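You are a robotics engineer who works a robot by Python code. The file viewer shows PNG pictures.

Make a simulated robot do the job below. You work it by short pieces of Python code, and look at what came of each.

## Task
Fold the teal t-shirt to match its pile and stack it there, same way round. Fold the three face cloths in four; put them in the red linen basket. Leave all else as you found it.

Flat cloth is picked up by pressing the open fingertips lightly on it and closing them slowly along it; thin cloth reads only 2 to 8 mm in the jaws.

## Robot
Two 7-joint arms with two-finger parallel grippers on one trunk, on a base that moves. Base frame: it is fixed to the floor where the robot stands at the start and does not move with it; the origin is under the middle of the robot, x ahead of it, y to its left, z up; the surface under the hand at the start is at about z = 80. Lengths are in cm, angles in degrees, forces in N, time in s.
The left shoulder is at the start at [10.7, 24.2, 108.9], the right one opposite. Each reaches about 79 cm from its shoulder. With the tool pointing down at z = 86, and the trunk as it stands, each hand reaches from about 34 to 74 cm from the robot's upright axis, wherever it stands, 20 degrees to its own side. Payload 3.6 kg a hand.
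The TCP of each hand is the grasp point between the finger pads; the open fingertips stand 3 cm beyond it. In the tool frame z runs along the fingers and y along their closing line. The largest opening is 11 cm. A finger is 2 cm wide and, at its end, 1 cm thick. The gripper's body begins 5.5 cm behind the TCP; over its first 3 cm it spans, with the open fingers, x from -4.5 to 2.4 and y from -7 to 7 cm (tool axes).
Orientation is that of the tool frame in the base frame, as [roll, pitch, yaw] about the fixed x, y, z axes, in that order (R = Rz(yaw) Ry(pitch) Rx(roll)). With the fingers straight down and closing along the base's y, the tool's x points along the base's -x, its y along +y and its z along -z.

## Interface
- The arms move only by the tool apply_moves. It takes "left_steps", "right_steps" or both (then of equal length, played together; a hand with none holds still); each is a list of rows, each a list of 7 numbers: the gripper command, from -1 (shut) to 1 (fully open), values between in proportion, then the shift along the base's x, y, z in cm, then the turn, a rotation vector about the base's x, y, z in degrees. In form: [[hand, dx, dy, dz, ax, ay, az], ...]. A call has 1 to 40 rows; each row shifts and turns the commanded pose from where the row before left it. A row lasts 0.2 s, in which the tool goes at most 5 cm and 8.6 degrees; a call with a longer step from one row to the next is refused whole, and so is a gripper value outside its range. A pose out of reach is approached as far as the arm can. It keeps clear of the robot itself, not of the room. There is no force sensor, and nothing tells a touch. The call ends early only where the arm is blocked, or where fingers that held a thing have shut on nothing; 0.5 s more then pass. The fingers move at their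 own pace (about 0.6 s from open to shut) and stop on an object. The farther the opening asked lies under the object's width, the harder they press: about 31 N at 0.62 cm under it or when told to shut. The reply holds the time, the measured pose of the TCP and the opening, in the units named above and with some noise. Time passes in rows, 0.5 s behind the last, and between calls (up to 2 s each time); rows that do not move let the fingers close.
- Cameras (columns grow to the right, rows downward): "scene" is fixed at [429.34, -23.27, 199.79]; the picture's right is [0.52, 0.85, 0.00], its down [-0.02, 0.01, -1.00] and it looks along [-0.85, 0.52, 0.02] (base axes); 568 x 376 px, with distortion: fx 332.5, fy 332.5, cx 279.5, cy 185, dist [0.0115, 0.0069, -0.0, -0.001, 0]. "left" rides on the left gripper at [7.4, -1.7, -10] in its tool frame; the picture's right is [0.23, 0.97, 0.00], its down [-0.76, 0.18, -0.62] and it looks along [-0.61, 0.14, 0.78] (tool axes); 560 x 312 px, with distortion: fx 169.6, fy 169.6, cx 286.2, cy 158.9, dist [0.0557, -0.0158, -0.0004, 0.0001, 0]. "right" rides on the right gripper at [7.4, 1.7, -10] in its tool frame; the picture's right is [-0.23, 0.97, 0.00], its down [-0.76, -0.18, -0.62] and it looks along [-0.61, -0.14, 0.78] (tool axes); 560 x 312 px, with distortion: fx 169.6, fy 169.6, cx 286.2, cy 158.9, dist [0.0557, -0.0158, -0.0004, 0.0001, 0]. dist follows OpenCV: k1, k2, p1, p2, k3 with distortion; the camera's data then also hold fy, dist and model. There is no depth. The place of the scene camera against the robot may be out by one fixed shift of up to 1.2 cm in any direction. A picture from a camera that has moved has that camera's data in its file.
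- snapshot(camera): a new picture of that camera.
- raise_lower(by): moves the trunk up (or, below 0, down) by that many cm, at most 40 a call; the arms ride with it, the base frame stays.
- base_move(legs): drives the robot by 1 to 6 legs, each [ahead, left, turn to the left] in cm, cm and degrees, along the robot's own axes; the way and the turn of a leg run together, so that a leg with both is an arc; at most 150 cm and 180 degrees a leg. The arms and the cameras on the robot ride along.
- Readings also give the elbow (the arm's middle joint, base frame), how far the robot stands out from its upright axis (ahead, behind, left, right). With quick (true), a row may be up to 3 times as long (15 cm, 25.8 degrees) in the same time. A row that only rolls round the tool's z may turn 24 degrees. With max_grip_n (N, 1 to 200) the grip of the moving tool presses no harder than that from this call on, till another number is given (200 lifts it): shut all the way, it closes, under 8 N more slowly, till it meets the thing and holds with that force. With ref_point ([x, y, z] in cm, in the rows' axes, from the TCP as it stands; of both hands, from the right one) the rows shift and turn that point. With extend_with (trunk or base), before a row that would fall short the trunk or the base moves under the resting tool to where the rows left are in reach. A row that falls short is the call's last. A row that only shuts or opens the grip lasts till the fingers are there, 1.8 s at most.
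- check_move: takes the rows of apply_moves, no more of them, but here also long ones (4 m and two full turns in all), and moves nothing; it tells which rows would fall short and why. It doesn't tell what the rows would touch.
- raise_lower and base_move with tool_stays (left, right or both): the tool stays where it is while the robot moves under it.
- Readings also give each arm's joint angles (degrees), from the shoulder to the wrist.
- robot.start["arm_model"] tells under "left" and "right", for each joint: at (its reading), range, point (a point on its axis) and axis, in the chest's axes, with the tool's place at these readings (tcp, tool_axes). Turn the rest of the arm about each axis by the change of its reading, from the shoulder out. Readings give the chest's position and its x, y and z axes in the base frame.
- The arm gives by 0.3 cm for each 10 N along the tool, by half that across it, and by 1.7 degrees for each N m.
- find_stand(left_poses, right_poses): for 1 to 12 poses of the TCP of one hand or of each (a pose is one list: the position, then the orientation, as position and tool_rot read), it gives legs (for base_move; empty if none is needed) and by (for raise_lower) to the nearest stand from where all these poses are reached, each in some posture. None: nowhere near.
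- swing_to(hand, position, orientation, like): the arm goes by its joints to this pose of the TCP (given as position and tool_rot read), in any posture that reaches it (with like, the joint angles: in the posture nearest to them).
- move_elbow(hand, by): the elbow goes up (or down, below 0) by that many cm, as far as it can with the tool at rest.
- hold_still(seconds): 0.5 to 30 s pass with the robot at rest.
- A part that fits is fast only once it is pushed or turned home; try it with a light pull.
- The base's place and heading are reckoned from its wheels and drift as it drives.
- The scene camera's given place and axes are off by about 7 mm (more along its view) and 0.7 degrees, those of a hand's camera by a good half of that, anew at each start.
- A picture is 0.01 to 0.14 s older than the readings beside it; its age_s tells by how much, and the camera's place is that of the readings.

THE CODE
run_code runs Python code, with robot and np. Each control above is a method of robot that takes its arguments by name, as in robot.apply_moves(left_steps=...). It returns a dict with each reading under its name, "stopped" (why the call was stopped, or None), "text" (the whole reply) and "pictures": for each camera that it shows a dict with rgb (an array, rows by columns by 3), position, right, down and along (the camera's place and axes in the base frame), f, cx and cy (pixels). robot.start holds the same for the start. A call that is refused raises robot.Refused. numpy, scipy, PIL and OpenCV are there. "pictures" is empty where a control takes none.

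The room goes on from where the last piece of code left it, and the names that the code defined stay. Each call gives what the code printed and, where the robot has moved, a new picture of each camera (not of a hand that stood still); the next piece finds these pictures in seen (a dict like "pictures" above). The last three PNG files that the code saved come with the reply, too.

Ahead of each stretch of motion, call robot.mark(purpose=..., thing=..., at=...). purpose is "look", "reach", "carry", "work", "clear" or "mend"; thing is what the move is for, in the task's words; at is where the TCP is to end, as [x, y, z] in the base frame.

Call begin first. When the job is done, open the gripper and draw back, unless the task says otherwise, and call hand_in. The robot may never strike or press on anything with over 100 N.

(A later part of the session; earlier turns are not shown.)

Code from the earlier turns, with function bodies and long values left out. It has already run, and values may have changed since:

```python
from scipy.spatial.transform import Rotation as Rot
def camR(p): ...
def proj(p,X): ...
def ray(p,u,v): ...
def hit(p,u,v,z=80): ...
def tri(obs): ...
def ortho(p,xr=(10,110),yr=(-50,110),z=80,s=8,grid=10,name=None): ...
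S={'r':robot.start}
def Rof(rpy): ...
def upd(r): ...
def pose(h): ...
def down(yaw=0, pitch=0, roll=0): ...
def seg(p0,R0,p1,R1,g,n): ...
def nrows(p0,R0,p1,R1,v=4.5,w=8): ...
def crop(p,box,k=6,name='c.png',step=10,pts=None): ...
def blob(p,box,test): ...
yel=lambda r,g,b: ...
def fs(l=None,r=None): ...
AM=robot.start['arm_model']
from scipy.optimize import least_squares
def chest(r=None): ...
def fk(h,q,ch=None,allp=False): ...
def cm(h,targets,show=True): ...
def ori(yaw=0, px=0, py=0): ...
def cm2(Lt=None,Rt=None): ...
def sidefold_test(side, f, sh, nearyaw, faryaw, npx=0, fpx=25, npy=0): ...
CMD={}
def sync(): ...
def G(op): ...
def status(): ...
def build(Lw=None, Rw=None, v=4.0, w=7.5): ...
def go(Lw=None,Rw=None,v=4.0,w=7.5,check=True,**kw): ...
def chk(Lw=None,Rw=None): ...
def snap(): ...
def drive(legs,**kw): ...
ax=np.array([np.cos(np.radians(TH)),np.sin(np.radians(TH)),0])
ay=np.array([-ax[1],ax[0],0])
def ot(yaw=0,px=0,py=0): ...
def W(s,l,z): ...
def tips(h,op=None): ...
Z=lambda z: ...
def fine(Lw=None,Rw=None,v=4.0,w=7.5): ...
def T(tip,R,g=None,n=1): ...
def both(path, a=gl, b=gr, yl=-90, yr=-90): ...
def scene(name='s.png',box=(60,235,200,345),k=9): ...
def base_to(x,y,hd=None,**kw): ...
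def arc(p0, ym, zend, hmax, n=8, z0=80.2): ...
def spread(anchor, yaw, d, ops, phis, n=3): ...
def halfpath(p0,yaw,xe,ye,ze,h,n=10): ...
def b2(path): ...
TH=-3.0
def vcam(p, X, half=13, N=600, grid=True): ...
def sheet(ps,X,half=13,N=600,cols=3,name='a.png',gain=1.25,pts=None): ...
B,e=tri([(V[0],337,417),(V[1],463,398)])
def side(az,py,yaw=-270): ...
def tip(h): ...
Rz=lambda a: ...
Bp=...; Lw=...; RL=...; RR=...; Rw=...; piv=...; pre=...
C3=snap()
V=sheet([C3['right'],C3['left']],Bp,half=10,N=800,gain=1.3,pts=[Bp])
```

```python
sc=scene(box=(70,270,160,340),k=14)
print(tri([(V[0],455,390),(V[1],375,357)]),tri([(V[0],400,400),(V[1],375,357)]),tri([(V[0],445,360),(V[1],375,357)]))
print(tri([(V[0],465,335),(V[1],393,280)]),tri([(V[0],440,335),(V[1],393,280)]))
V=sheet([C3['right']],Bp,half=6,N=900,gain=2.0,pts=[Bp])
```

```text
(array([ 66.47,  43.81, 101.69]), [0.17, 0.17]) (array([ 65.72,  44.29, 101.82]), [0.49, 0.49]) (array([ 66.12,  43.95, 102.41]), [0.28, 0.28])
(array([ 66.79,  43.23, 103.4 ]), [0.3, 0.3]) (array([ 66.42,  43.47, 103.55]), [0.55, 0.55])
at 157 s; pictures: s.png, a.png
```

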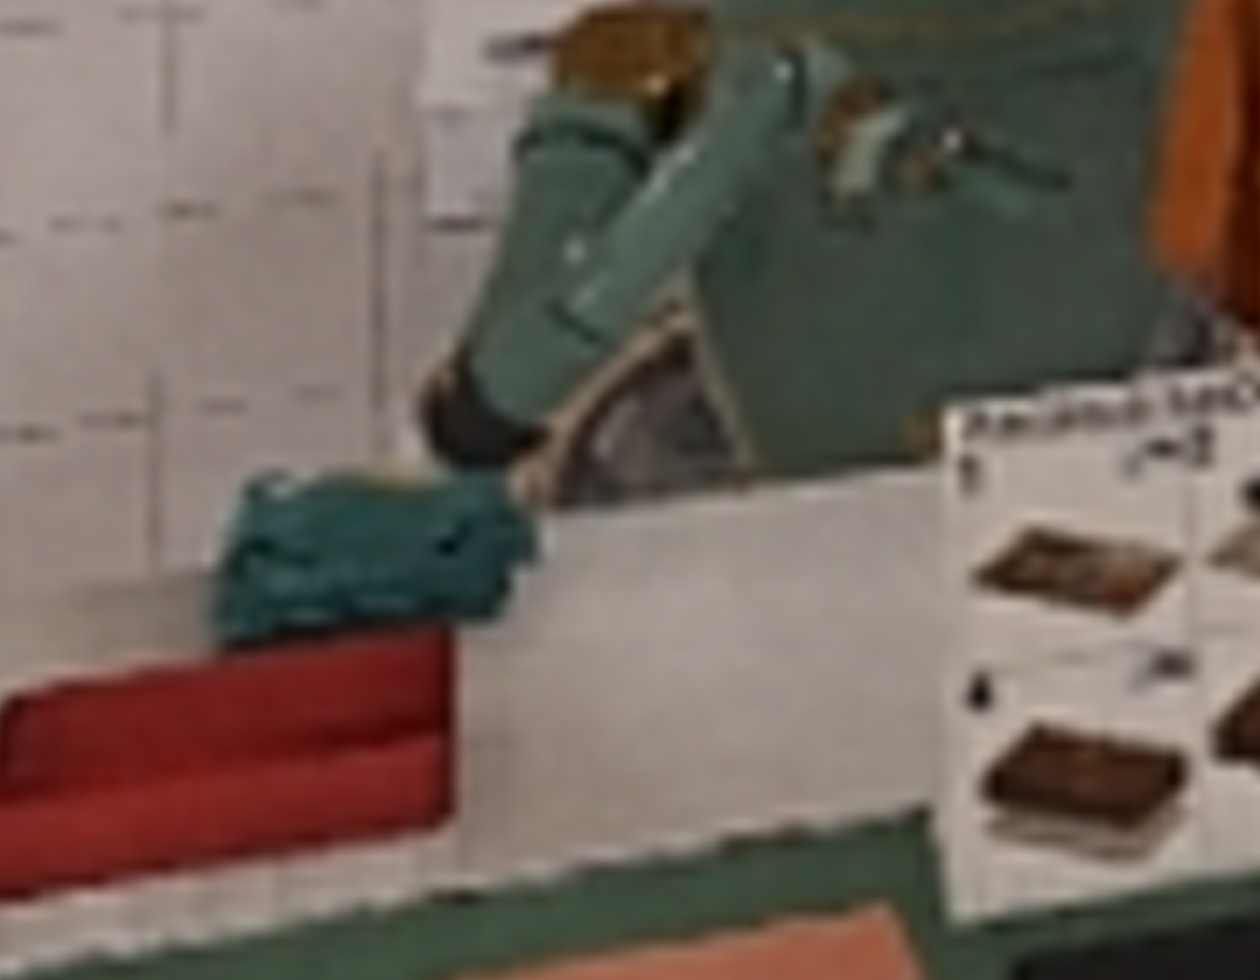

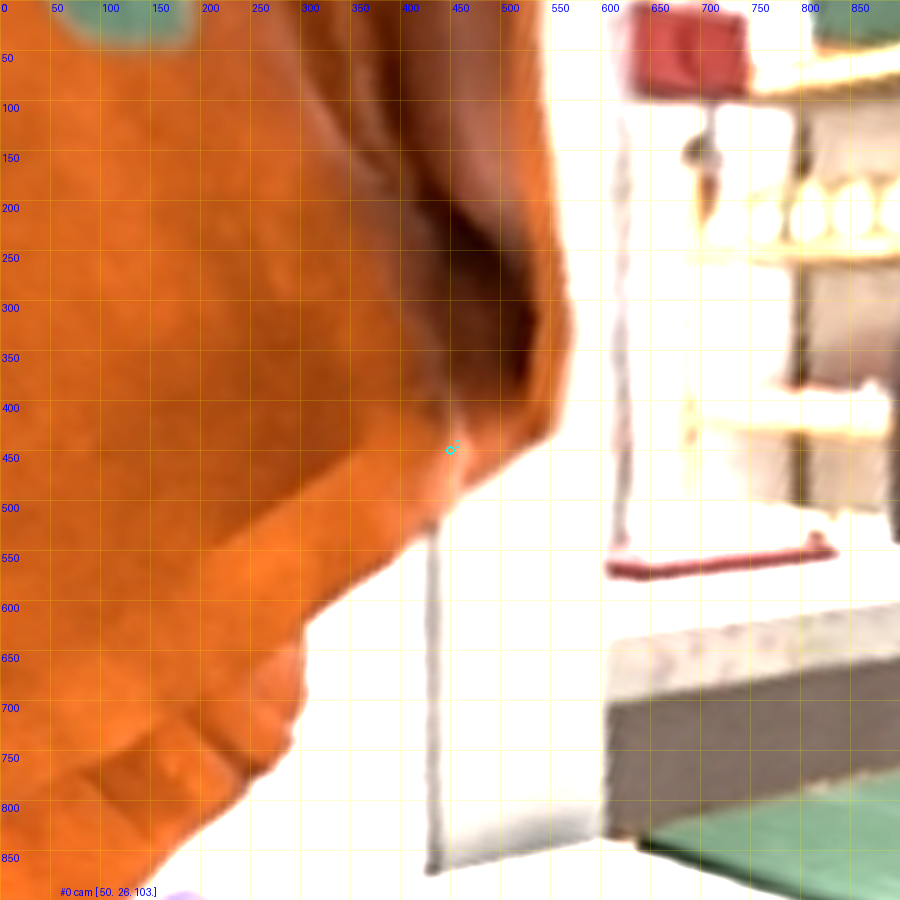

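```python
def ikfam(h,p,R,q0=None,zs=range(84,130,3)):
    q0=np.array(q0 if q0 is not None else S['r'][h+'_joint angles'],float); rg=np.array(AM[h]['range']); out=[]
    for ze in zs:
        def f(q):
            pos,Rt,pts=fk(h,q,allp=True)
            return np.r_[pos-p,30*Rot.from_matrix(Rt@R.as_matrix().T).as_rotvec(),0.5*(pts[3][2]-ze)]
        s=least_squares(f,np.clip(q0,rg[:,0]+.1,rg[:,1]-.1),bounds=(rg[:,0],rg[:,1]),max_nfev=40)
        if s.cost<0.05: out.append((np.round(fk(h,s.x,allp=True)[2][3],1),np.round(s.x)))
    return out
B=np.array([66.4,43.8,101.7])
for az,py in((55,72),(55,55),(62,50)):
    RR=side(az,py); w=T(B+Z(1.6)+RR.apply([0,0,2.4]),RR)
    print(az,py)
    for e,q in ikfam('right',w[0],RR): print('  ',e,q)
```

```text
55 72
   [42.5 11.5 90. ] [  64.    1.  -38.  103. -161.   76.  161.]
   [44.1  7.9 92.8] [  70.    8.  -47.  102. -155.   67.  172.]
   [ 46.8   1.1 111. ] [109.  22. -95. 102.  46. -31.  68.]
   [ 46.5   1.5 114. ] [ 116.   21. -102.  102.   38.  -26.   80.]
   [ 46.1   2.3 117. ] [ 122.   19. -110.  102.   26.  -23.   95.]
   [ 45.4   3.7 120. ] [ 129.   16. -118.  102.   11.  -21.  117.]
   [ 44.5   5.6 123. ] [ 135.   12. -126.  102.   -8.  -21.  142.]
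   [ 43.1   8.5 126. ] [ 142.    7. -135.  102.  -23.  -26.  169.]
55 55
   [46.  11.5 96. ] [  77.    1.  -43.   95. -161.   94.  160.]
   [47.   8.5 99. ] [  83.    7.  -52.   95. -151.   85.  170.]
   [ 41.   11.5 129. ] [ 149.    1. -137.   95.   31.    1.  110.]
62 50
   [45.8 14.3 96.1] [  76.   -5.  -35.   89. -164.  106.  142.]
   [47.1 10.5 99. ] [  83.    3.  -46.   89. -149.   94.  154.]
   [ 47.7   8.  102. ] [  89.    8.  -56.   89. -138.   84.  162.]
   [ 48.    6.3 105. ] [  95.   11.  -65.   89. -129.   75.  168.]
   [ 48.    5.3 107.8] [ 101.   13.  -72.   89. -120.   68.  172.]
   [ 43.2   8.8 126. ] [ 141.    7. -127.   89.  -42.   19.  162.]
   [ 41.   12.4 129. ] [ 149.   -1. -139.   89.   13.   16.  118.]
at 157 s; pictures: none, as the robot has not moved
```

```python
def azv(a): return np.array([np.cos(np.radians(a)),np.sin(np.radians(a)),0])
RR=side(59,57); tg=B+azv(52)*2.3+Z(1.7)+azv(-35)*0.5
go(None,[T(tg-RR.apply([0,0,5]),RR,G(3.0),6)]); print(S['r']['right_elbow'])
C4=snap()
V=sheet([C4['right'],C4['left']],B,half=8,N=800,gain=1.6,pts=[B,tg]+tips('right'))
```

```text
left [60.45, 51.51, 124.52] [154.9, 25.0, 147.0] op 0.36 err [ 0.1  -0.05  0.06] q [155.8, 32.6, -97.9, 94.4, 143.2, -123.6, 75.8]
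right [64.73, 39.47, 107.71] [179.9, 57.0, -121.1] op 3.02 err [-0.04 -0.1  -0.05] q [82.5, 9.9, -43.1, 100.5, -147.1, 92.3, 161.0]
base [7.45, 36.22, -2.8] chest [16.56, 35.55, 109.02] t 160.7
[46.7, 6.41, 99.0]
at 161 s; pictures: scene, right, a.png
```

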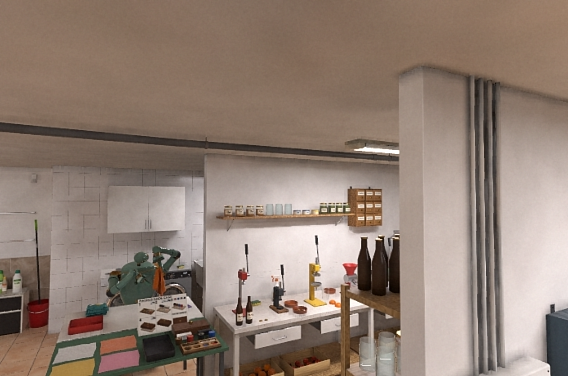

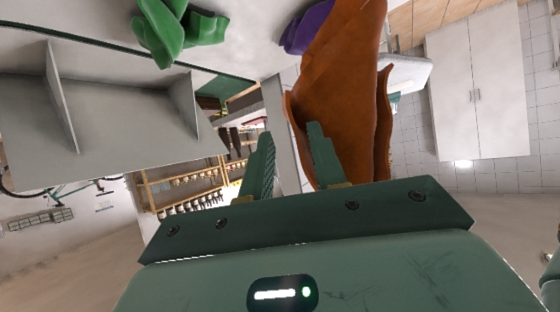

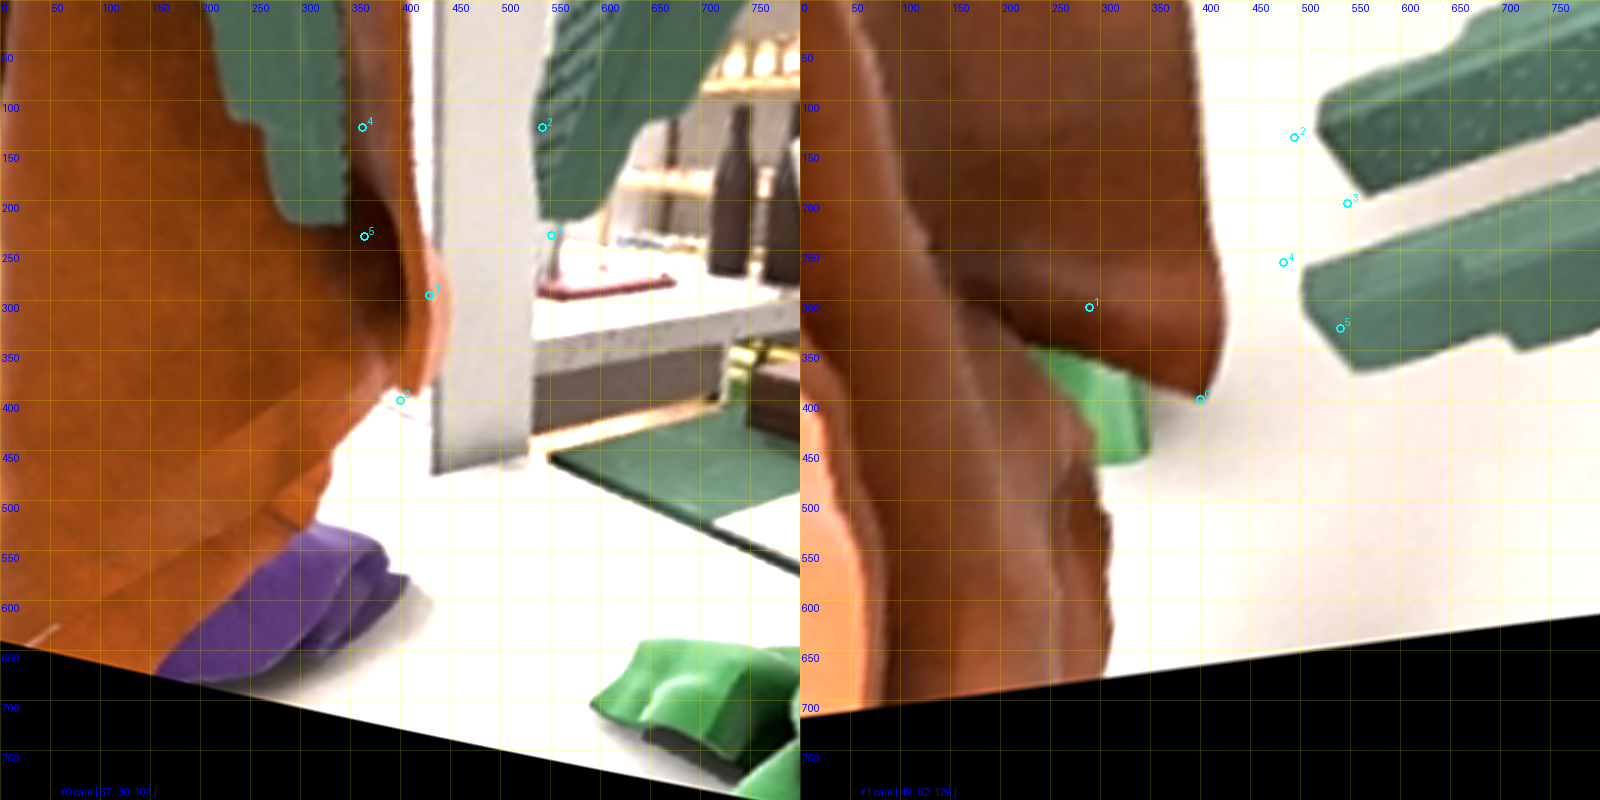

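```python
tg2=tg+RR.apply([0,0,0.4])-Z(0.2)
go(None,[T(tg2,RR,None,5),T(tg2,RR,-1,2)])
C4=snap()
V=sheet([C4['right'],C4['left']],B,half=8,N=800,gain=1.6)
```

```text
left [60.44, 51.54, 124.52] [154.9, 25.0, 147.0] op 0.36 err [ 0.09 -0.02  0.06] q [155.8, 32.6, -97.9, 94.4, 143.2, -123.6, 75.8]
right [67.02, 43.38, 104.67] [179.9, 57.0, -121.1] op 0.32 err [-0.08 -0.08  0.05] q [80.6, 3.9, -45.6, 92.2, -149.8, 86.3, 159.9]
base [7.45, 36.22, -2.8] chest [16.56, 35.56, 109.02] t 163.2
at 163 s; pictures: scene, right, a.png
```

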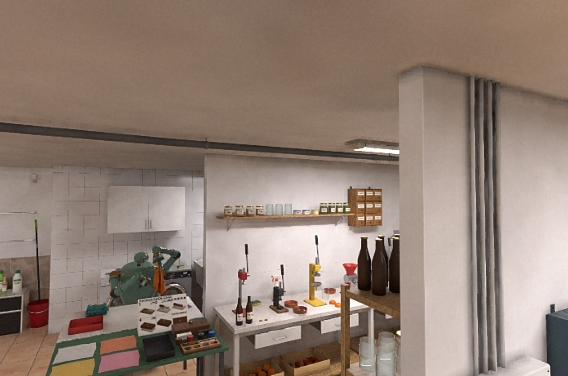

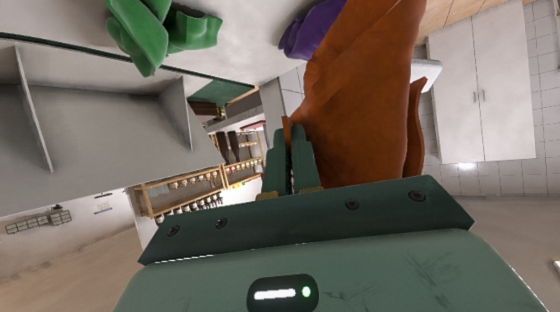

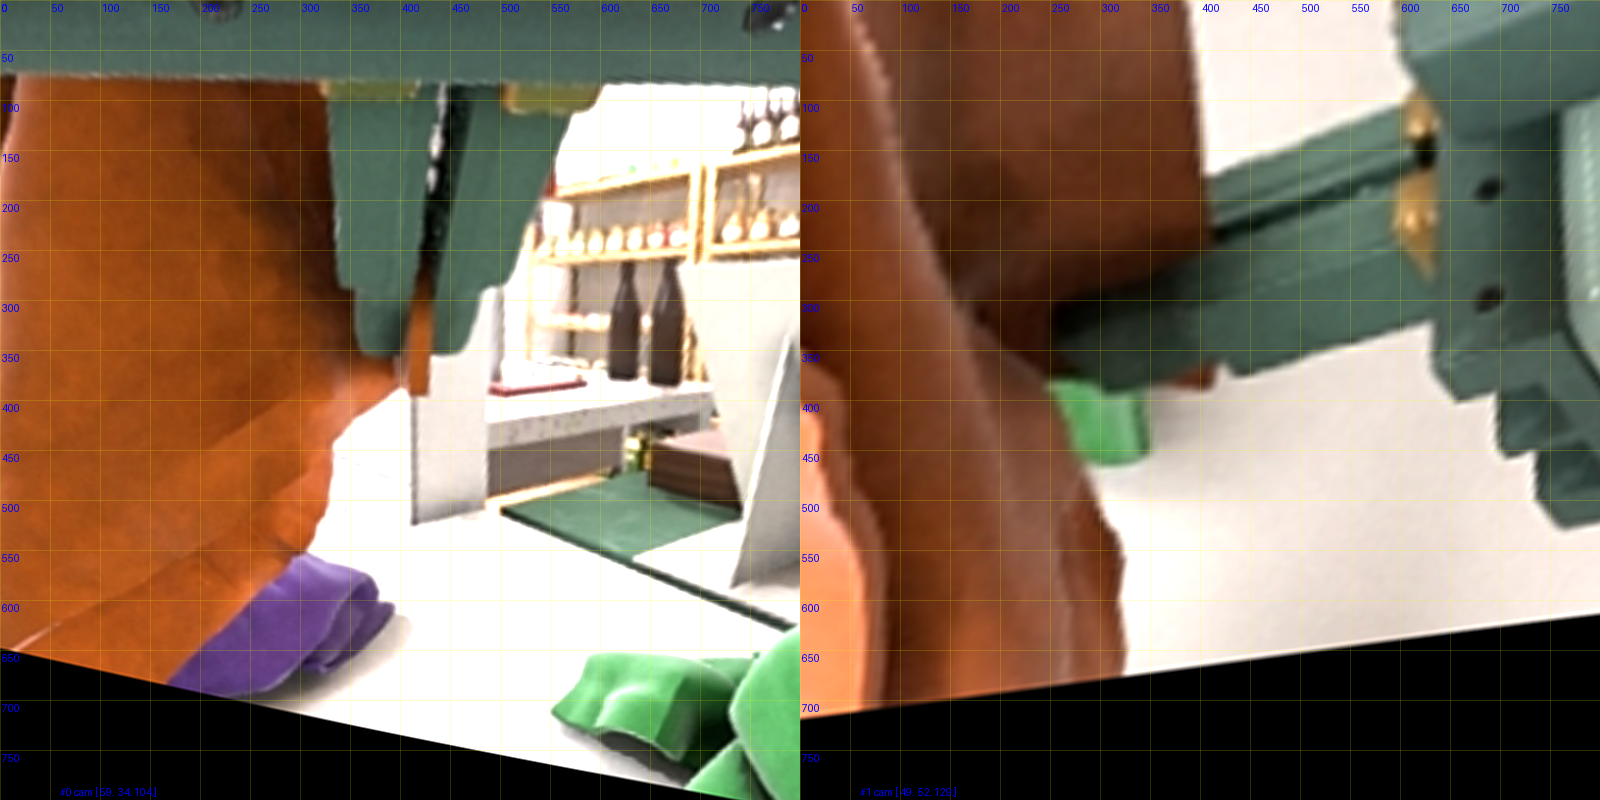

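```python
def frame(th):
    global TH,ax,ay
    TH=th; ax=np.array([np.cos(np.radians(TH)),np.sin(np.radians(TH)),0]); ay=np.array([-ax[1],ax[0],0])
frame(-3.0)
def pair(c,sp,px=0,py=0,g=None,n=1,dzl=0.25):
    c=np.array(c,float)
    return T(c+ay*sp/2+Z(dzl),ot(-90,px,-py),g,n),T(c-ay*sp/2,ot(-270,px,py),g,n)
def pairs(lst): 
    o=[pair(*a) for a in lst]; return [x[0] for x in o],[x[1] for x in o]
Lw=[T([56,49,115],ot(-65,20,-10))];Rw=[T([57,32,106],side(75,32))]
a,b=pair([46,33,107],20.5,8,0,None,4);Lw.append(a);Rw.append(b)
print(np.linalg.norm(np.array([56,49,115])-[57,32,106]),fine(Lw,Rw,3))
robot.mark(purpose='work',thing='orange face cloth: spread it',at=list(map(float,a[0])))
go(Lw,Rw,v=3);print(S['r']['right_elbow'])
C5=snap(); sc=scene(box=(85,260,165,335),k=13)
V=sheet([C5['right'],C5['left']],[46,33,98],half=16,N=800,gain=1.3)
```

```text
19.261360284258224 every row is in reach
left [46.16, 43.26, 110.29] [171.8, 0.3, 87.2] op 0.36 err [0.04 0.   0.07] q [139.0, 31.1, -84.1, 119.5, 158.5, -116.7, 40.0]
right [44.97, 22.68, 109.96] [-172.2, 0.2, -93.1] op 0.29 err [-0.08 -0.11 -0.01] q [121.4, 31.7, -65.0, 122.1, -121.9, 142.2, 131.2]
base [7.45, 36.22, -2.8] chest [16.58, 35.57, 109.02] t 166.7
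[42.91, -4.09, 117.89]
at 167 s; pictures: scene, right, left, s.png, a.png
```

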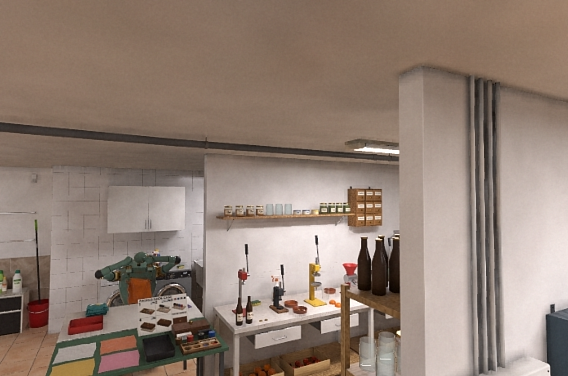

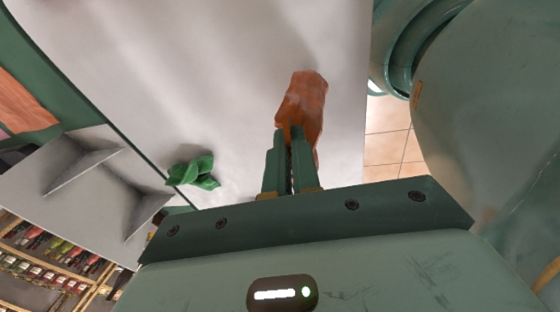

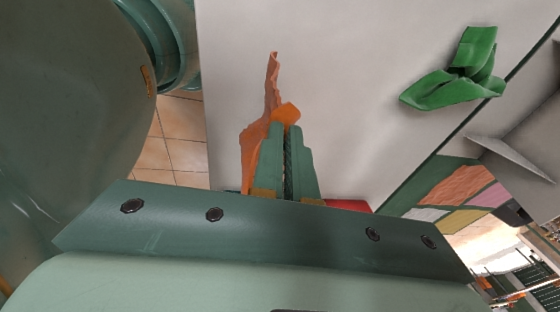

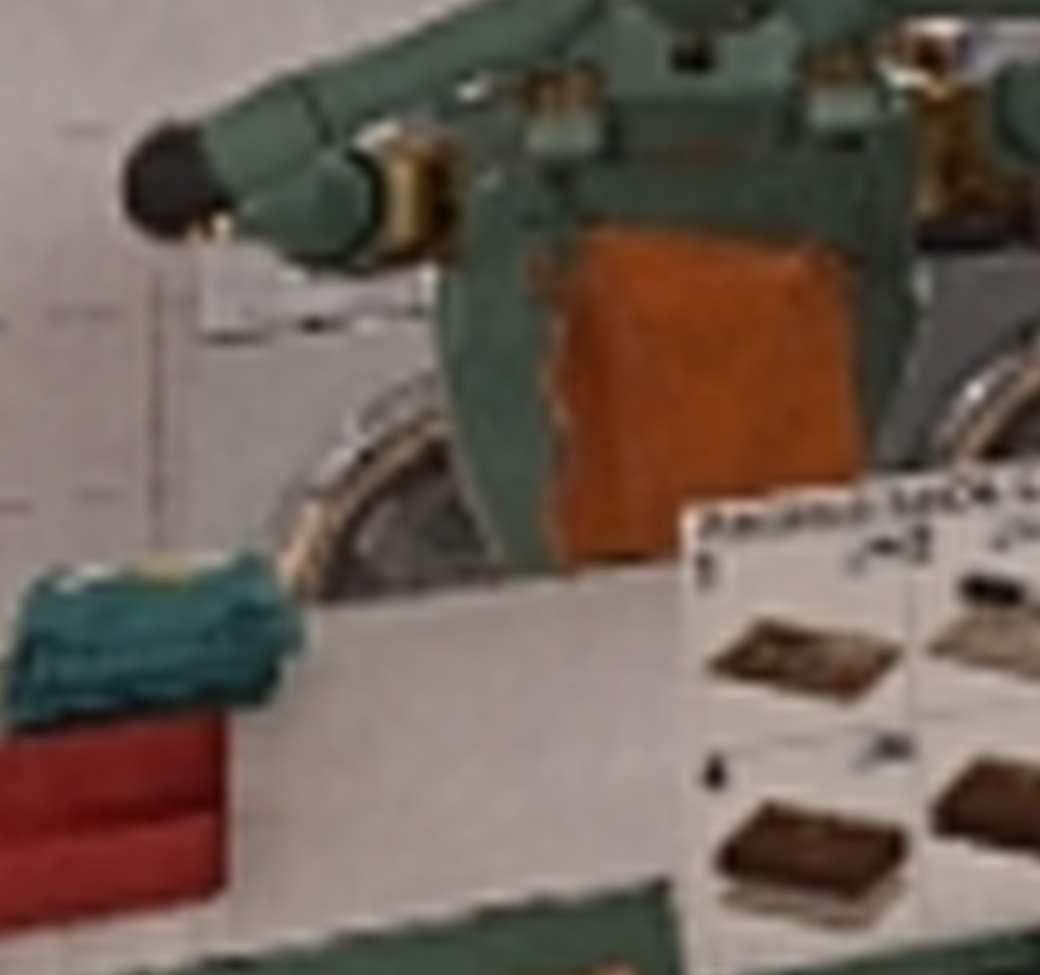

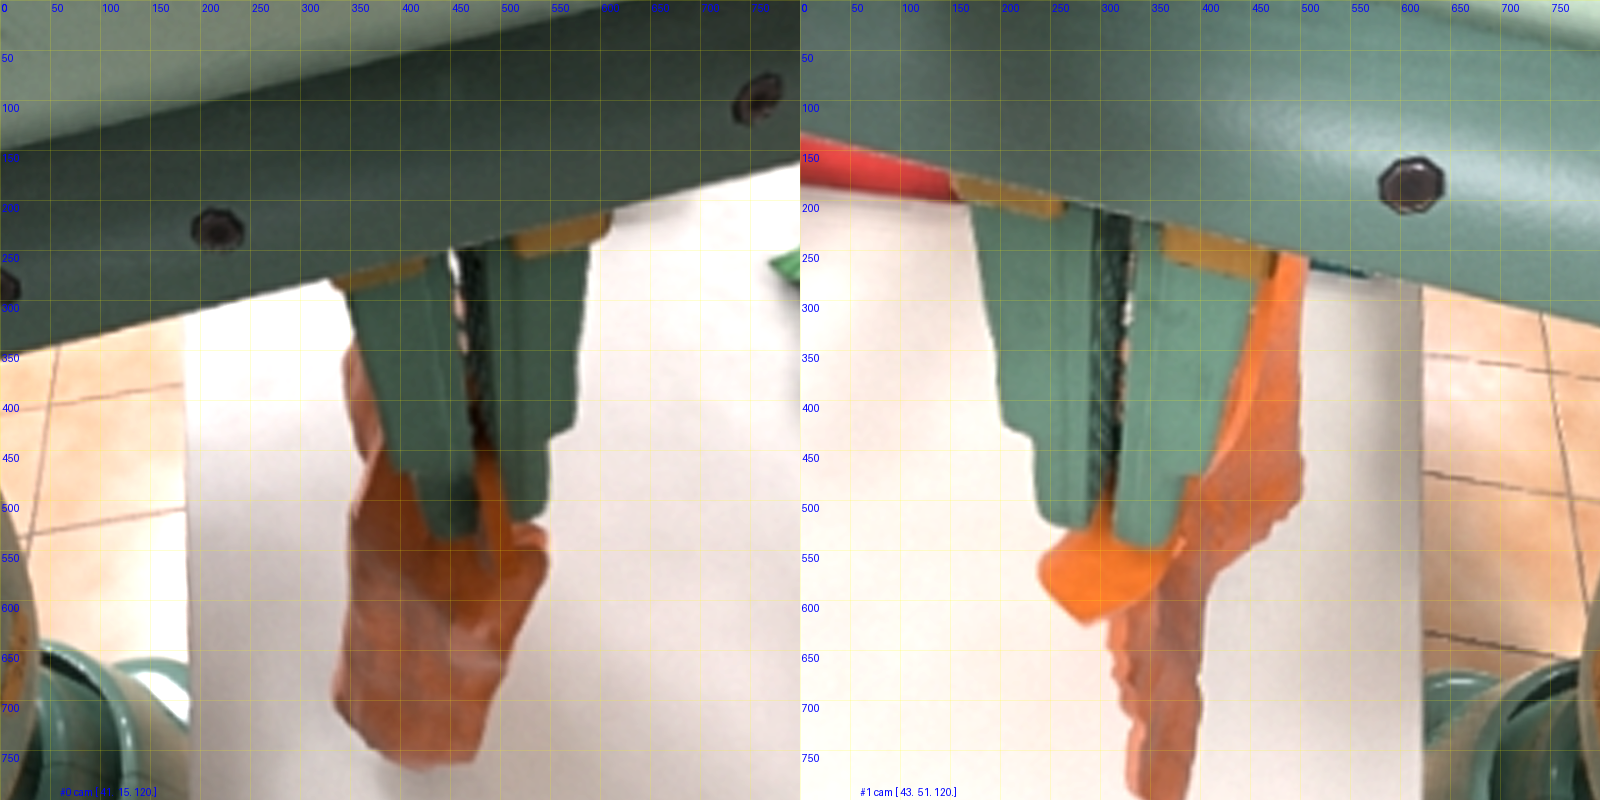

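```python
def pair(c,sp,px=0,pyl=0,pyr=0,g=None,n=1,dzl=0.25):
    c=np.array(c,float)
    return T(c+ay*sp/2+Z(dzl),ot(-90,px,-pyl),g,n),T(c-ay*sp/2,ot(-270,px,pyr),g,n)
for pyr in(-28,-22,-16):
    Lw,Rw=pairs([([45,33,105],21.3,8,0,pyr,None,5)])
    L2,R2=pairs([([55,32.5,92],21.3,8,0,pyr),([46,33,82],21.3,8,0,pyr)])
    t=fine(Lw+L2,Rw+R2);print(pyr,t[:150])
    if 'every' in t: break
else: raise RuntimeError
go(Lw,Rw,v=3);print(S['r']['right_elbow'])
C5=snap(); sc=scene(box=(85,260,165,335),k=13)
V=sheet([C5['right'],C5['left']],[45,33,95],half=20,N=800,gain=1.3)
```

```text
-28 every row is in reach
left [45.21, 43.62, 108.36] [172.2, 0.0, 86.9] op 0.36 err [ 0.07 -0.04  0.14] q [137.3, 32.1, -84.3, 123.6, 156.2, -114.6, 41.1]
right [44.04, 23.57, 107.66] [-171.8, -27.6, -93.2] op 0.29 err [-0.06 -0.21  0.04] q [140.0, 17.3, -91.5, 117.8, -117.6, 144.7, 128.1]
base [7.45, 36.22, -2.8] chest [16.56, 35.51, 108.98] t 170.3
[41.9, 3.59, 126.29]
at 170 s; pictures: scene, right, left, s.png, a.png
```

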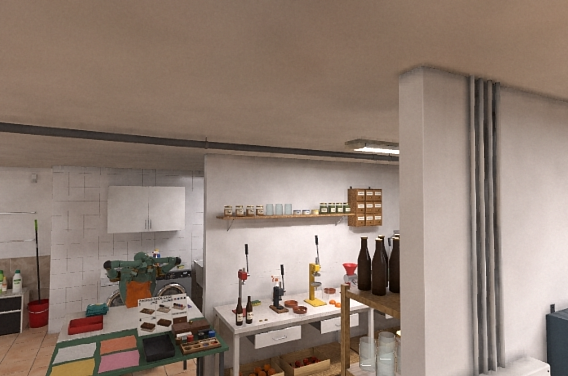

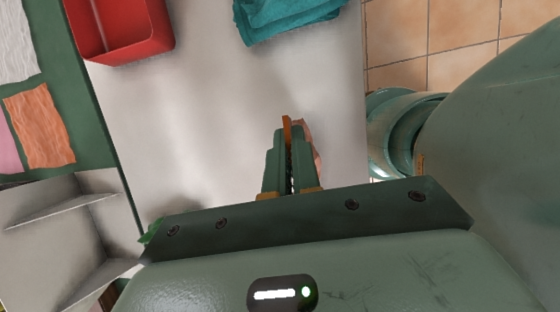

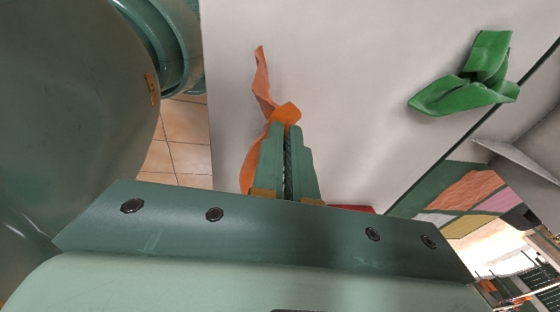

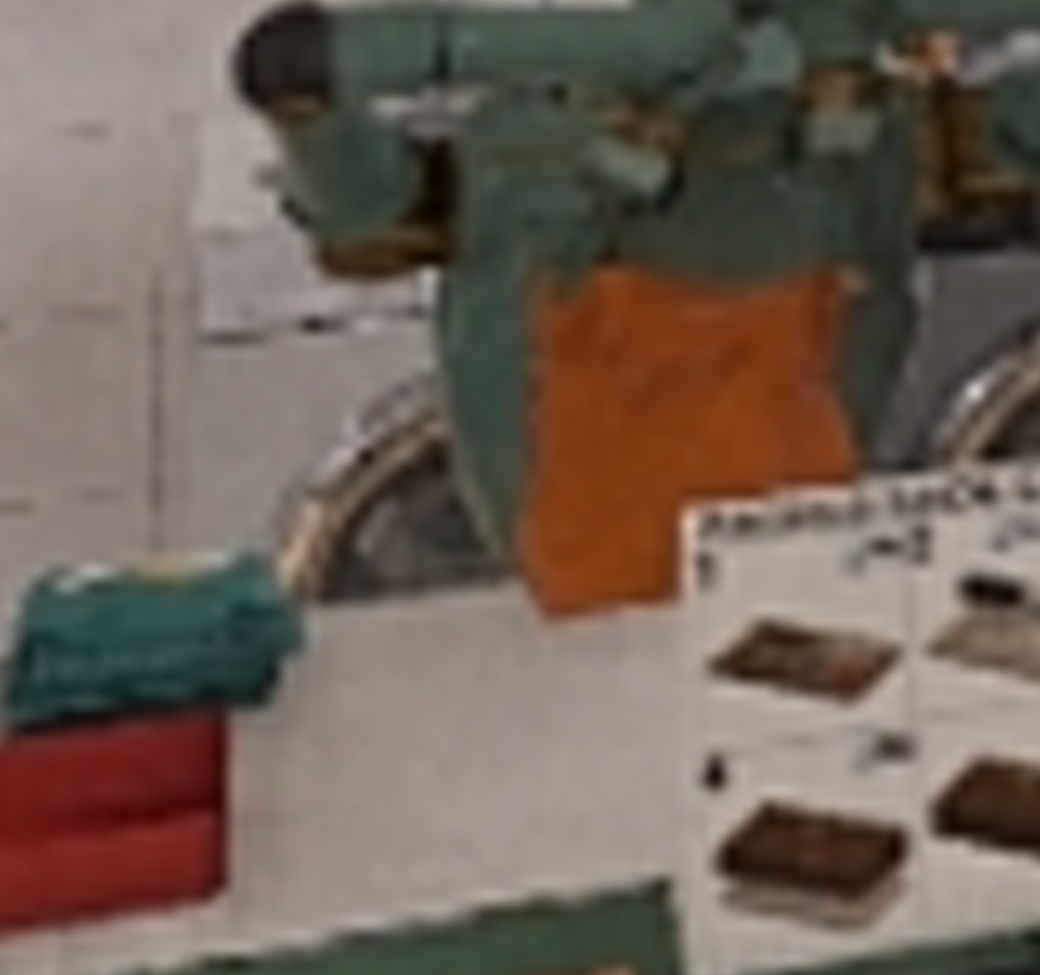

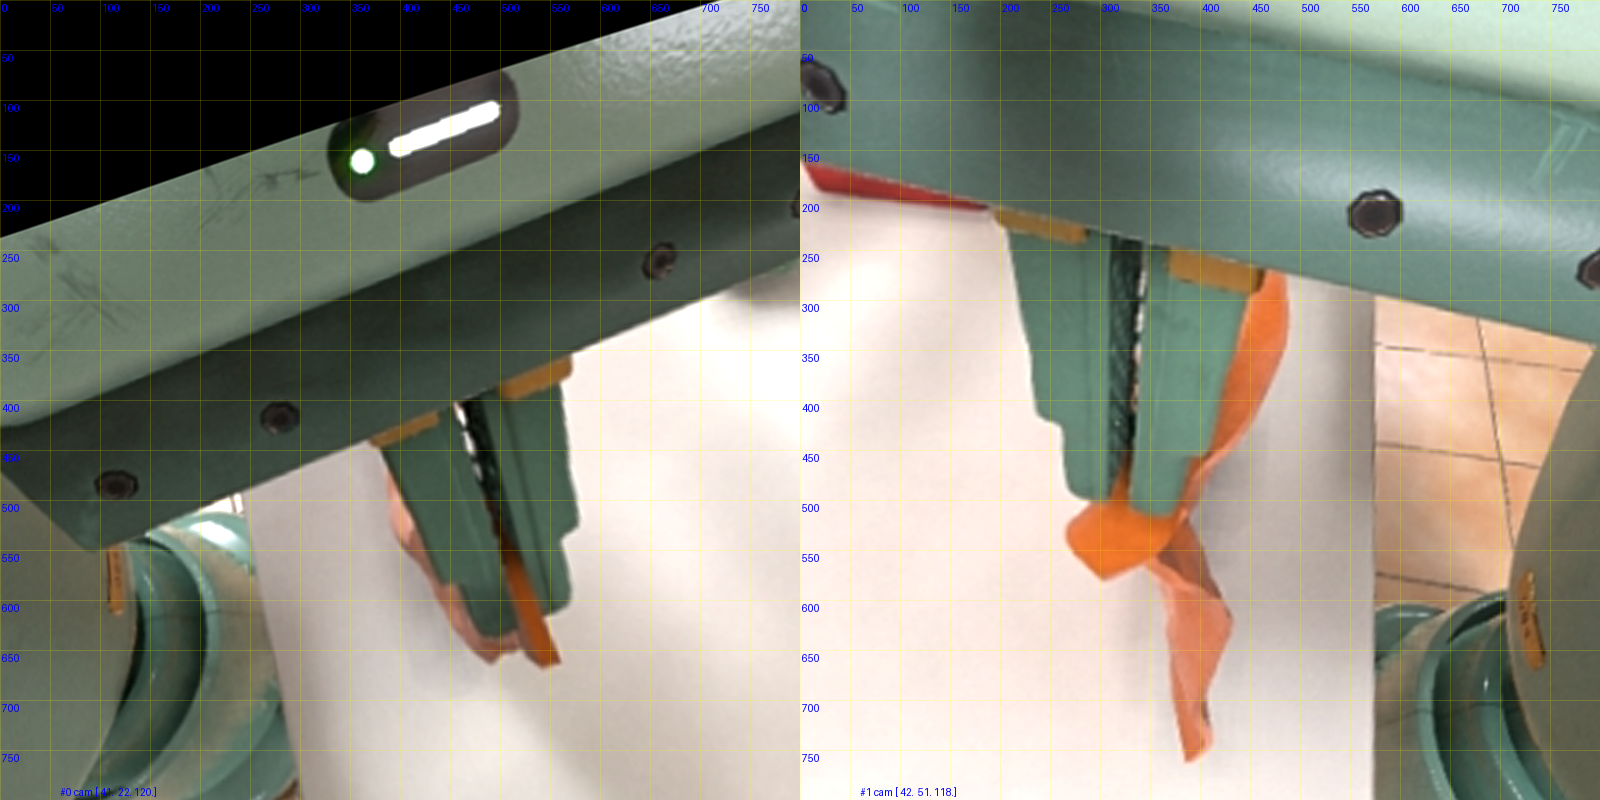

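```python
def hitx(p,u,v,x):
    d=ray(p,u,v); o=np.asarray(p['position']); return o+d*(x-o[0])/d[0]
for n,(a,b) in dict(topR=(535,275),topL=(865,275),midR=(525,500),midL=(857,470),botR=(548,617),bot=(680,603),top=(610,268),sag=(720,292)).items():
    print(n,hitx(sc,85+a/13,260+b/13,44))
print(proj(sc,tip('left')),proj(sc,tip('right')))
crop(sc,(105,262,165,320),k=16,step=1000,name='s.png',pts=[tip('left'),tip('right')])
print(hit(C5['left'],260,46,83),hit(C5['left'],260,46,81))
```

```text
topR [ 44.    24.63 107.11]
topL [ 44.    49.84 103.54]
midR [44.   24.16 89.21]
midL [44.   49.41 87.41]
botR [44.   25.99 79.56]
bot [44.   35.84 78.88]
top [ 44.    30.18 106.89]
sag [ 44.    38.54 103.75]
(array(145.72), array(280.7)) (array(123.76), array(283.6))
[43.46 46.9  83.  ] [43.52 46.66 81.  ]
at 170 s; pictures: s.png
```

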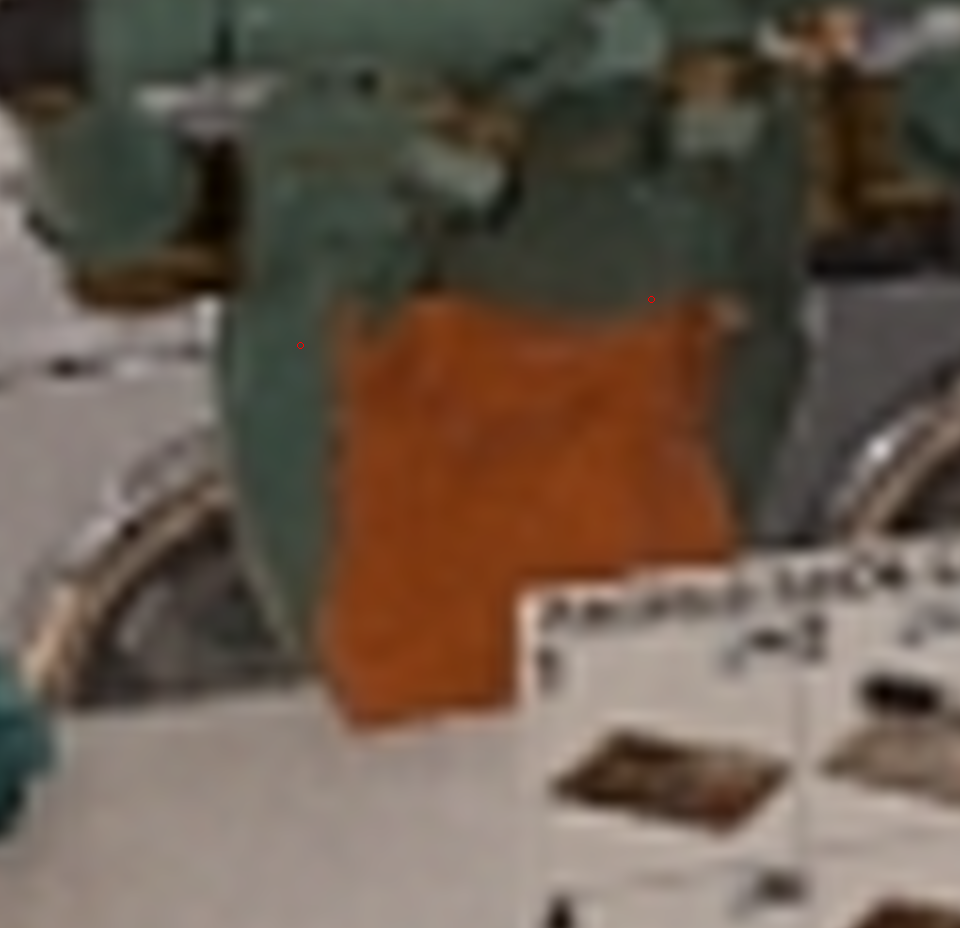

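```python
Lw,Rw=pairs([([45.5,33,105.6],22.3,8,0,-28,None,2),([48,32.9,103.6],22.3,8,0,-27),([52,32.7,99.8],22.3,8,0,-25),([58,32.4,94.2],22.3,8,0,-23),([62.5,32.1,90.2],22.3,8,0,-22)])
robot.mark(purpose='work',thing='orange face cloth: lay it for the first fold',at=list(map(float,Lw[-1][0])))
go(Lw,Rw,v=2)
C6=snap()
ortho(C6['left'],xr=(35,75),yr=(10,55),z=80.3,s=20,grid=5,name='l.png');ortho(C6['right'],xr=(35,75),yr=(10,55),z=80.3,s=20,grid=5,name='r.png')
```

```text
left [62.67, 43.17, 93.47] [171.9, 0.0, 86.8] op 0.36 err [ 0.   -0.09  0.05] q [105.5, 27.6, -84.5, 98.5, 121.7, -113.8, 17.6]
right [61.49, 21.95, 92.89] [-172.1, -22.2, -93.1] op 0.29 err [-0.07 -0.15 -0.06] q [118.5, 16.9, -105.0, 92.9, -132.2, 120.8, 120.7]
base [7.45, 36.22, -2.8] chest [16.57, 35.53, 108.98] t 174.0
at 174 s; pictures: scene, right, left, l.png, r.png
```

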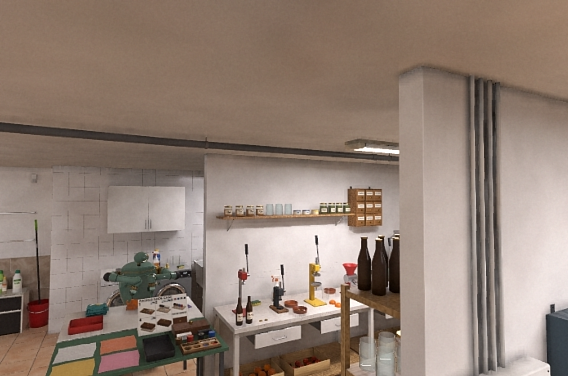

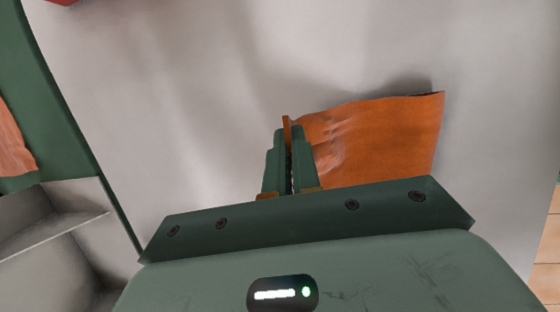

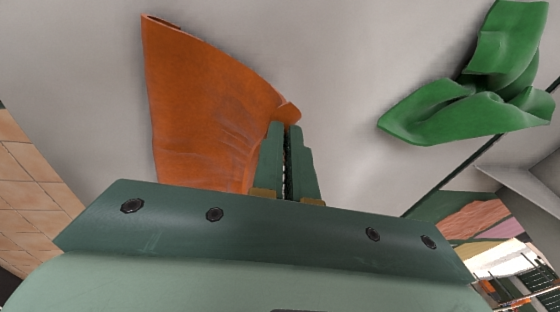

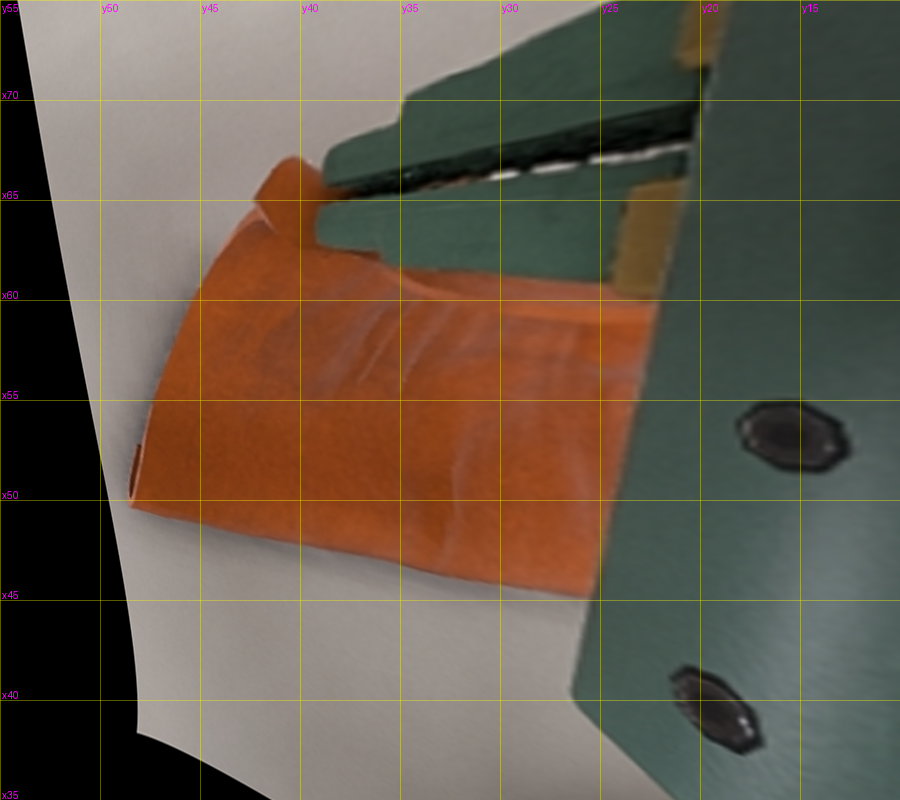

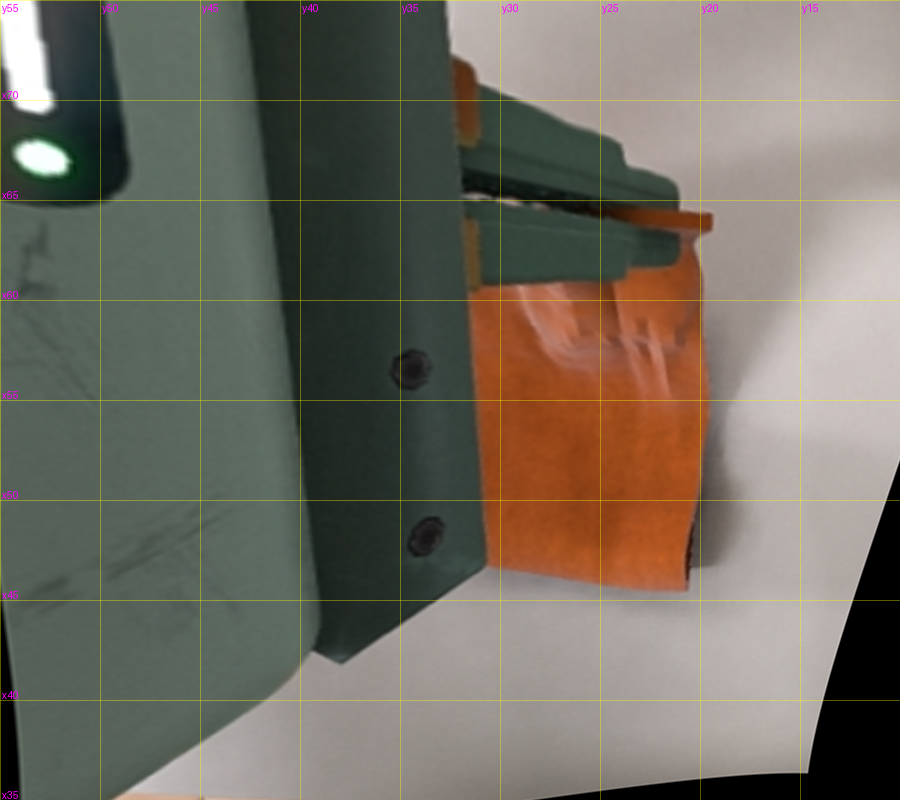

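```python
crop(C6['left'],(125,0,225,60),k=12,name='l.png');crop(C6['right'],(370,70,470,130),k=12,name='r.png')
```

```text
at 174 s; pictures: l.png, r.png
```

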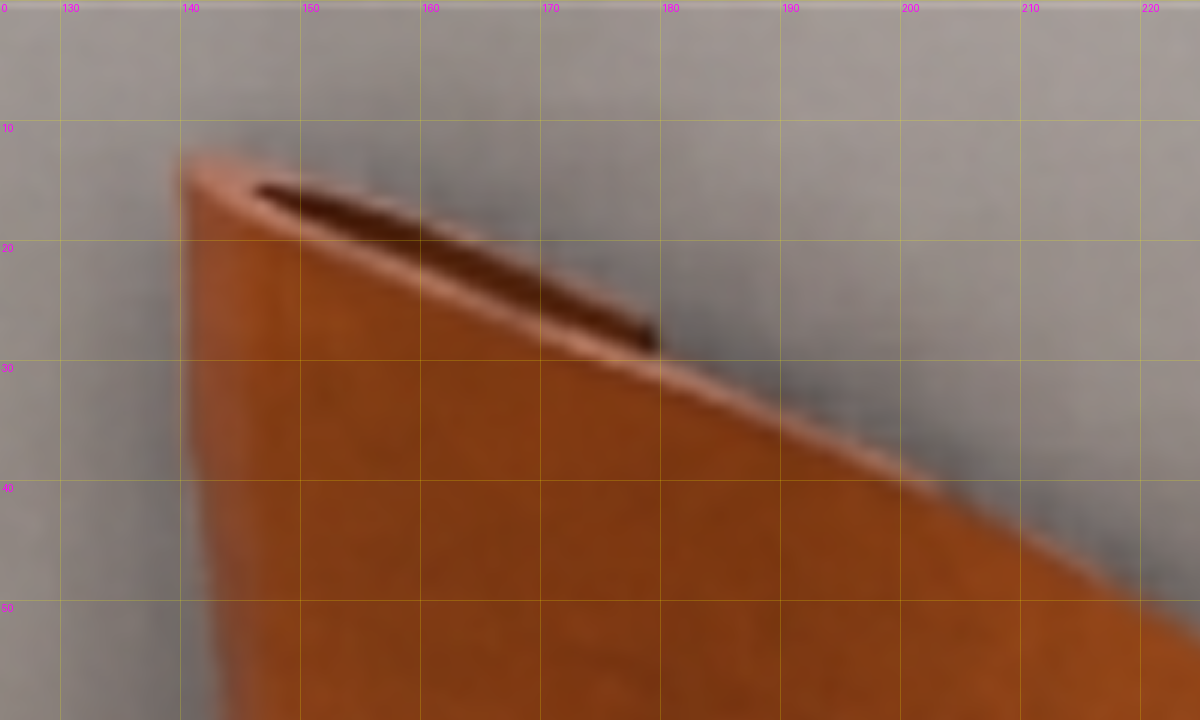

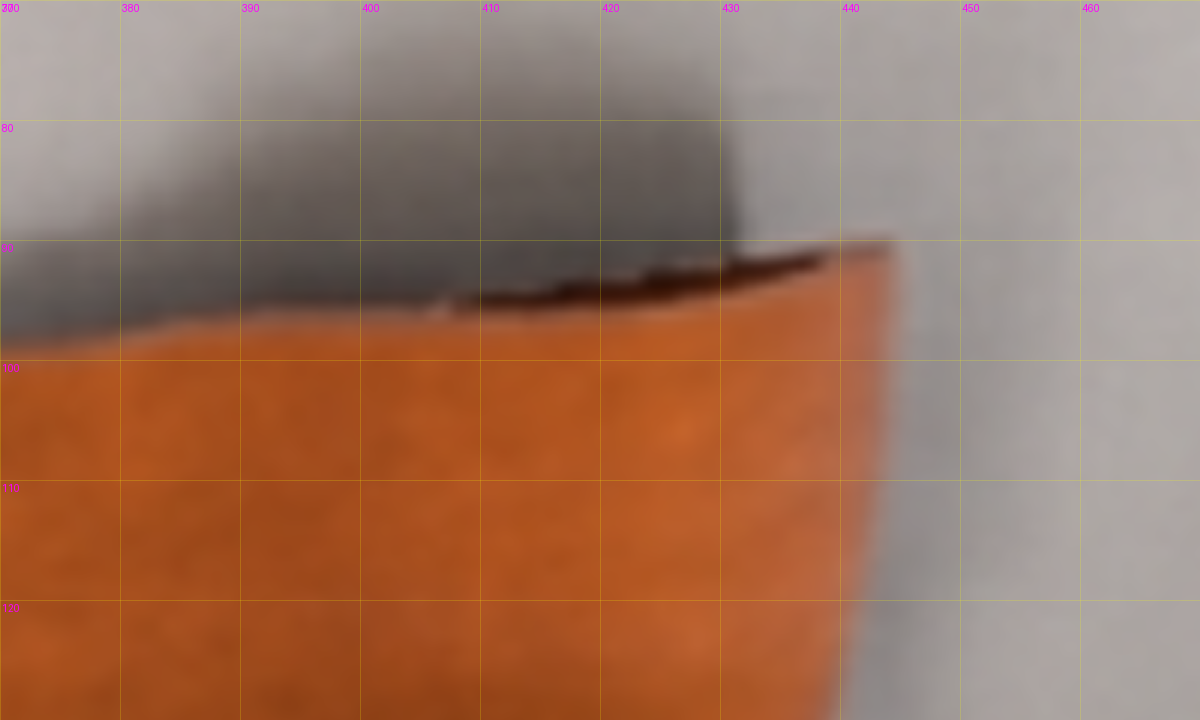

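```python
Lw,Rw=pairs([([58,32.4,98],23,6,0,-22),([52,32.7,107],23.6,4,0,-24),([46,33,110],23.8,3,0,-24),([42,33.2,110],23.8,3,0,-24,None,4)])
print(fine(Lw,Rw,3))
robot.mark(purpose='mend',thing='orange face cloth: tucked edge',at=list(map(float,Lw[-1][0])))
go(Lw,Rw,v=3)
C5=snap(); sc=scene(box=(100,255,165,320),k=14)
V=sheet([C5['right'],C5['left']],[42,33,95],half=24,N=800,gain=1.3)
```

```text
left hand would fall short: row 9, 10, 12, 13, 14 (row 9: joint 5 at its end (1 is at the shoulder); short by 0.5 cm and 0.0 degrees; another posture of the arm reaches the last pose; with extend_with the robot looks for a place from which the rows are in reach)
CHECK 0 14 left hand would fall short: row 9, 10, 12, 13, 14 (row 9: joint 5 at its end (1 is at the shoulder); short by 0.5 cm and 0.0 degrees; another posture of the arm reaches the last pose; with extend_with the robot looks for a place from which the rows are in reach)
Traceback (most recent call last):
  File "code80", line 5, in <module>
    go(Lw,Rw,v=3)
    ~~^^^^^^^^^^^
  File "code11", line 37, in go
    raise RuntimeError('not in reach')
RuntimeError: not in reach
at 174 s; pictures: scene
```

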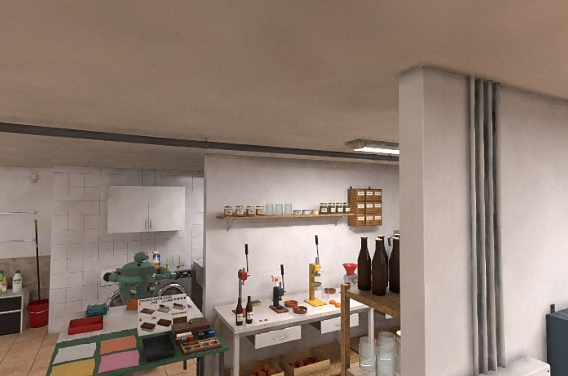

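```python
for px in (10,14,18,24):
    Lw,Rw=pairs([([58,32.4,98],23,8,0,-22),([52,32.7,107],23.6,px,0,-24),([46,33,109.5],23.8,px,0,-24),([42,33.2,109.5],23.8,px,0,-24,None,4)])
    t=fine(Lw,Rw,3);print(px,t[:100])
    if 'every' in t: break
go(Lw,Rw,v=3)
C5=snap(); sc=scene(box=(100,255,165,320),k=14)
V=sheet([C5['right'],C5['left']],[42,33,95],half=24,N=800,gain=1.3)
```

```text
10 every row is in reach
left [42.16, 45.07, 113.01] [169.5, 0.8, 87.3] op 0.36 err [ 0.06 -0.04  0.31] q [156.9, 35.2, -93.5, 124.6, 163.8, -105.9, 31.4]
right [40.79, 22.45, 112.25] [-170.2, -23.7, -93.0] op 0.29 err [-0.13 -0.09  0.05] q [146.2, 22.1, -85.4, 120.6, -111.7, 146.4, 127.1]
base [7.45, 36.22, -2.8] chest [16.48, 35.55, 109.06] t 177.5
at 178 s; pictures: scene, right, left, s.png, a.png
```

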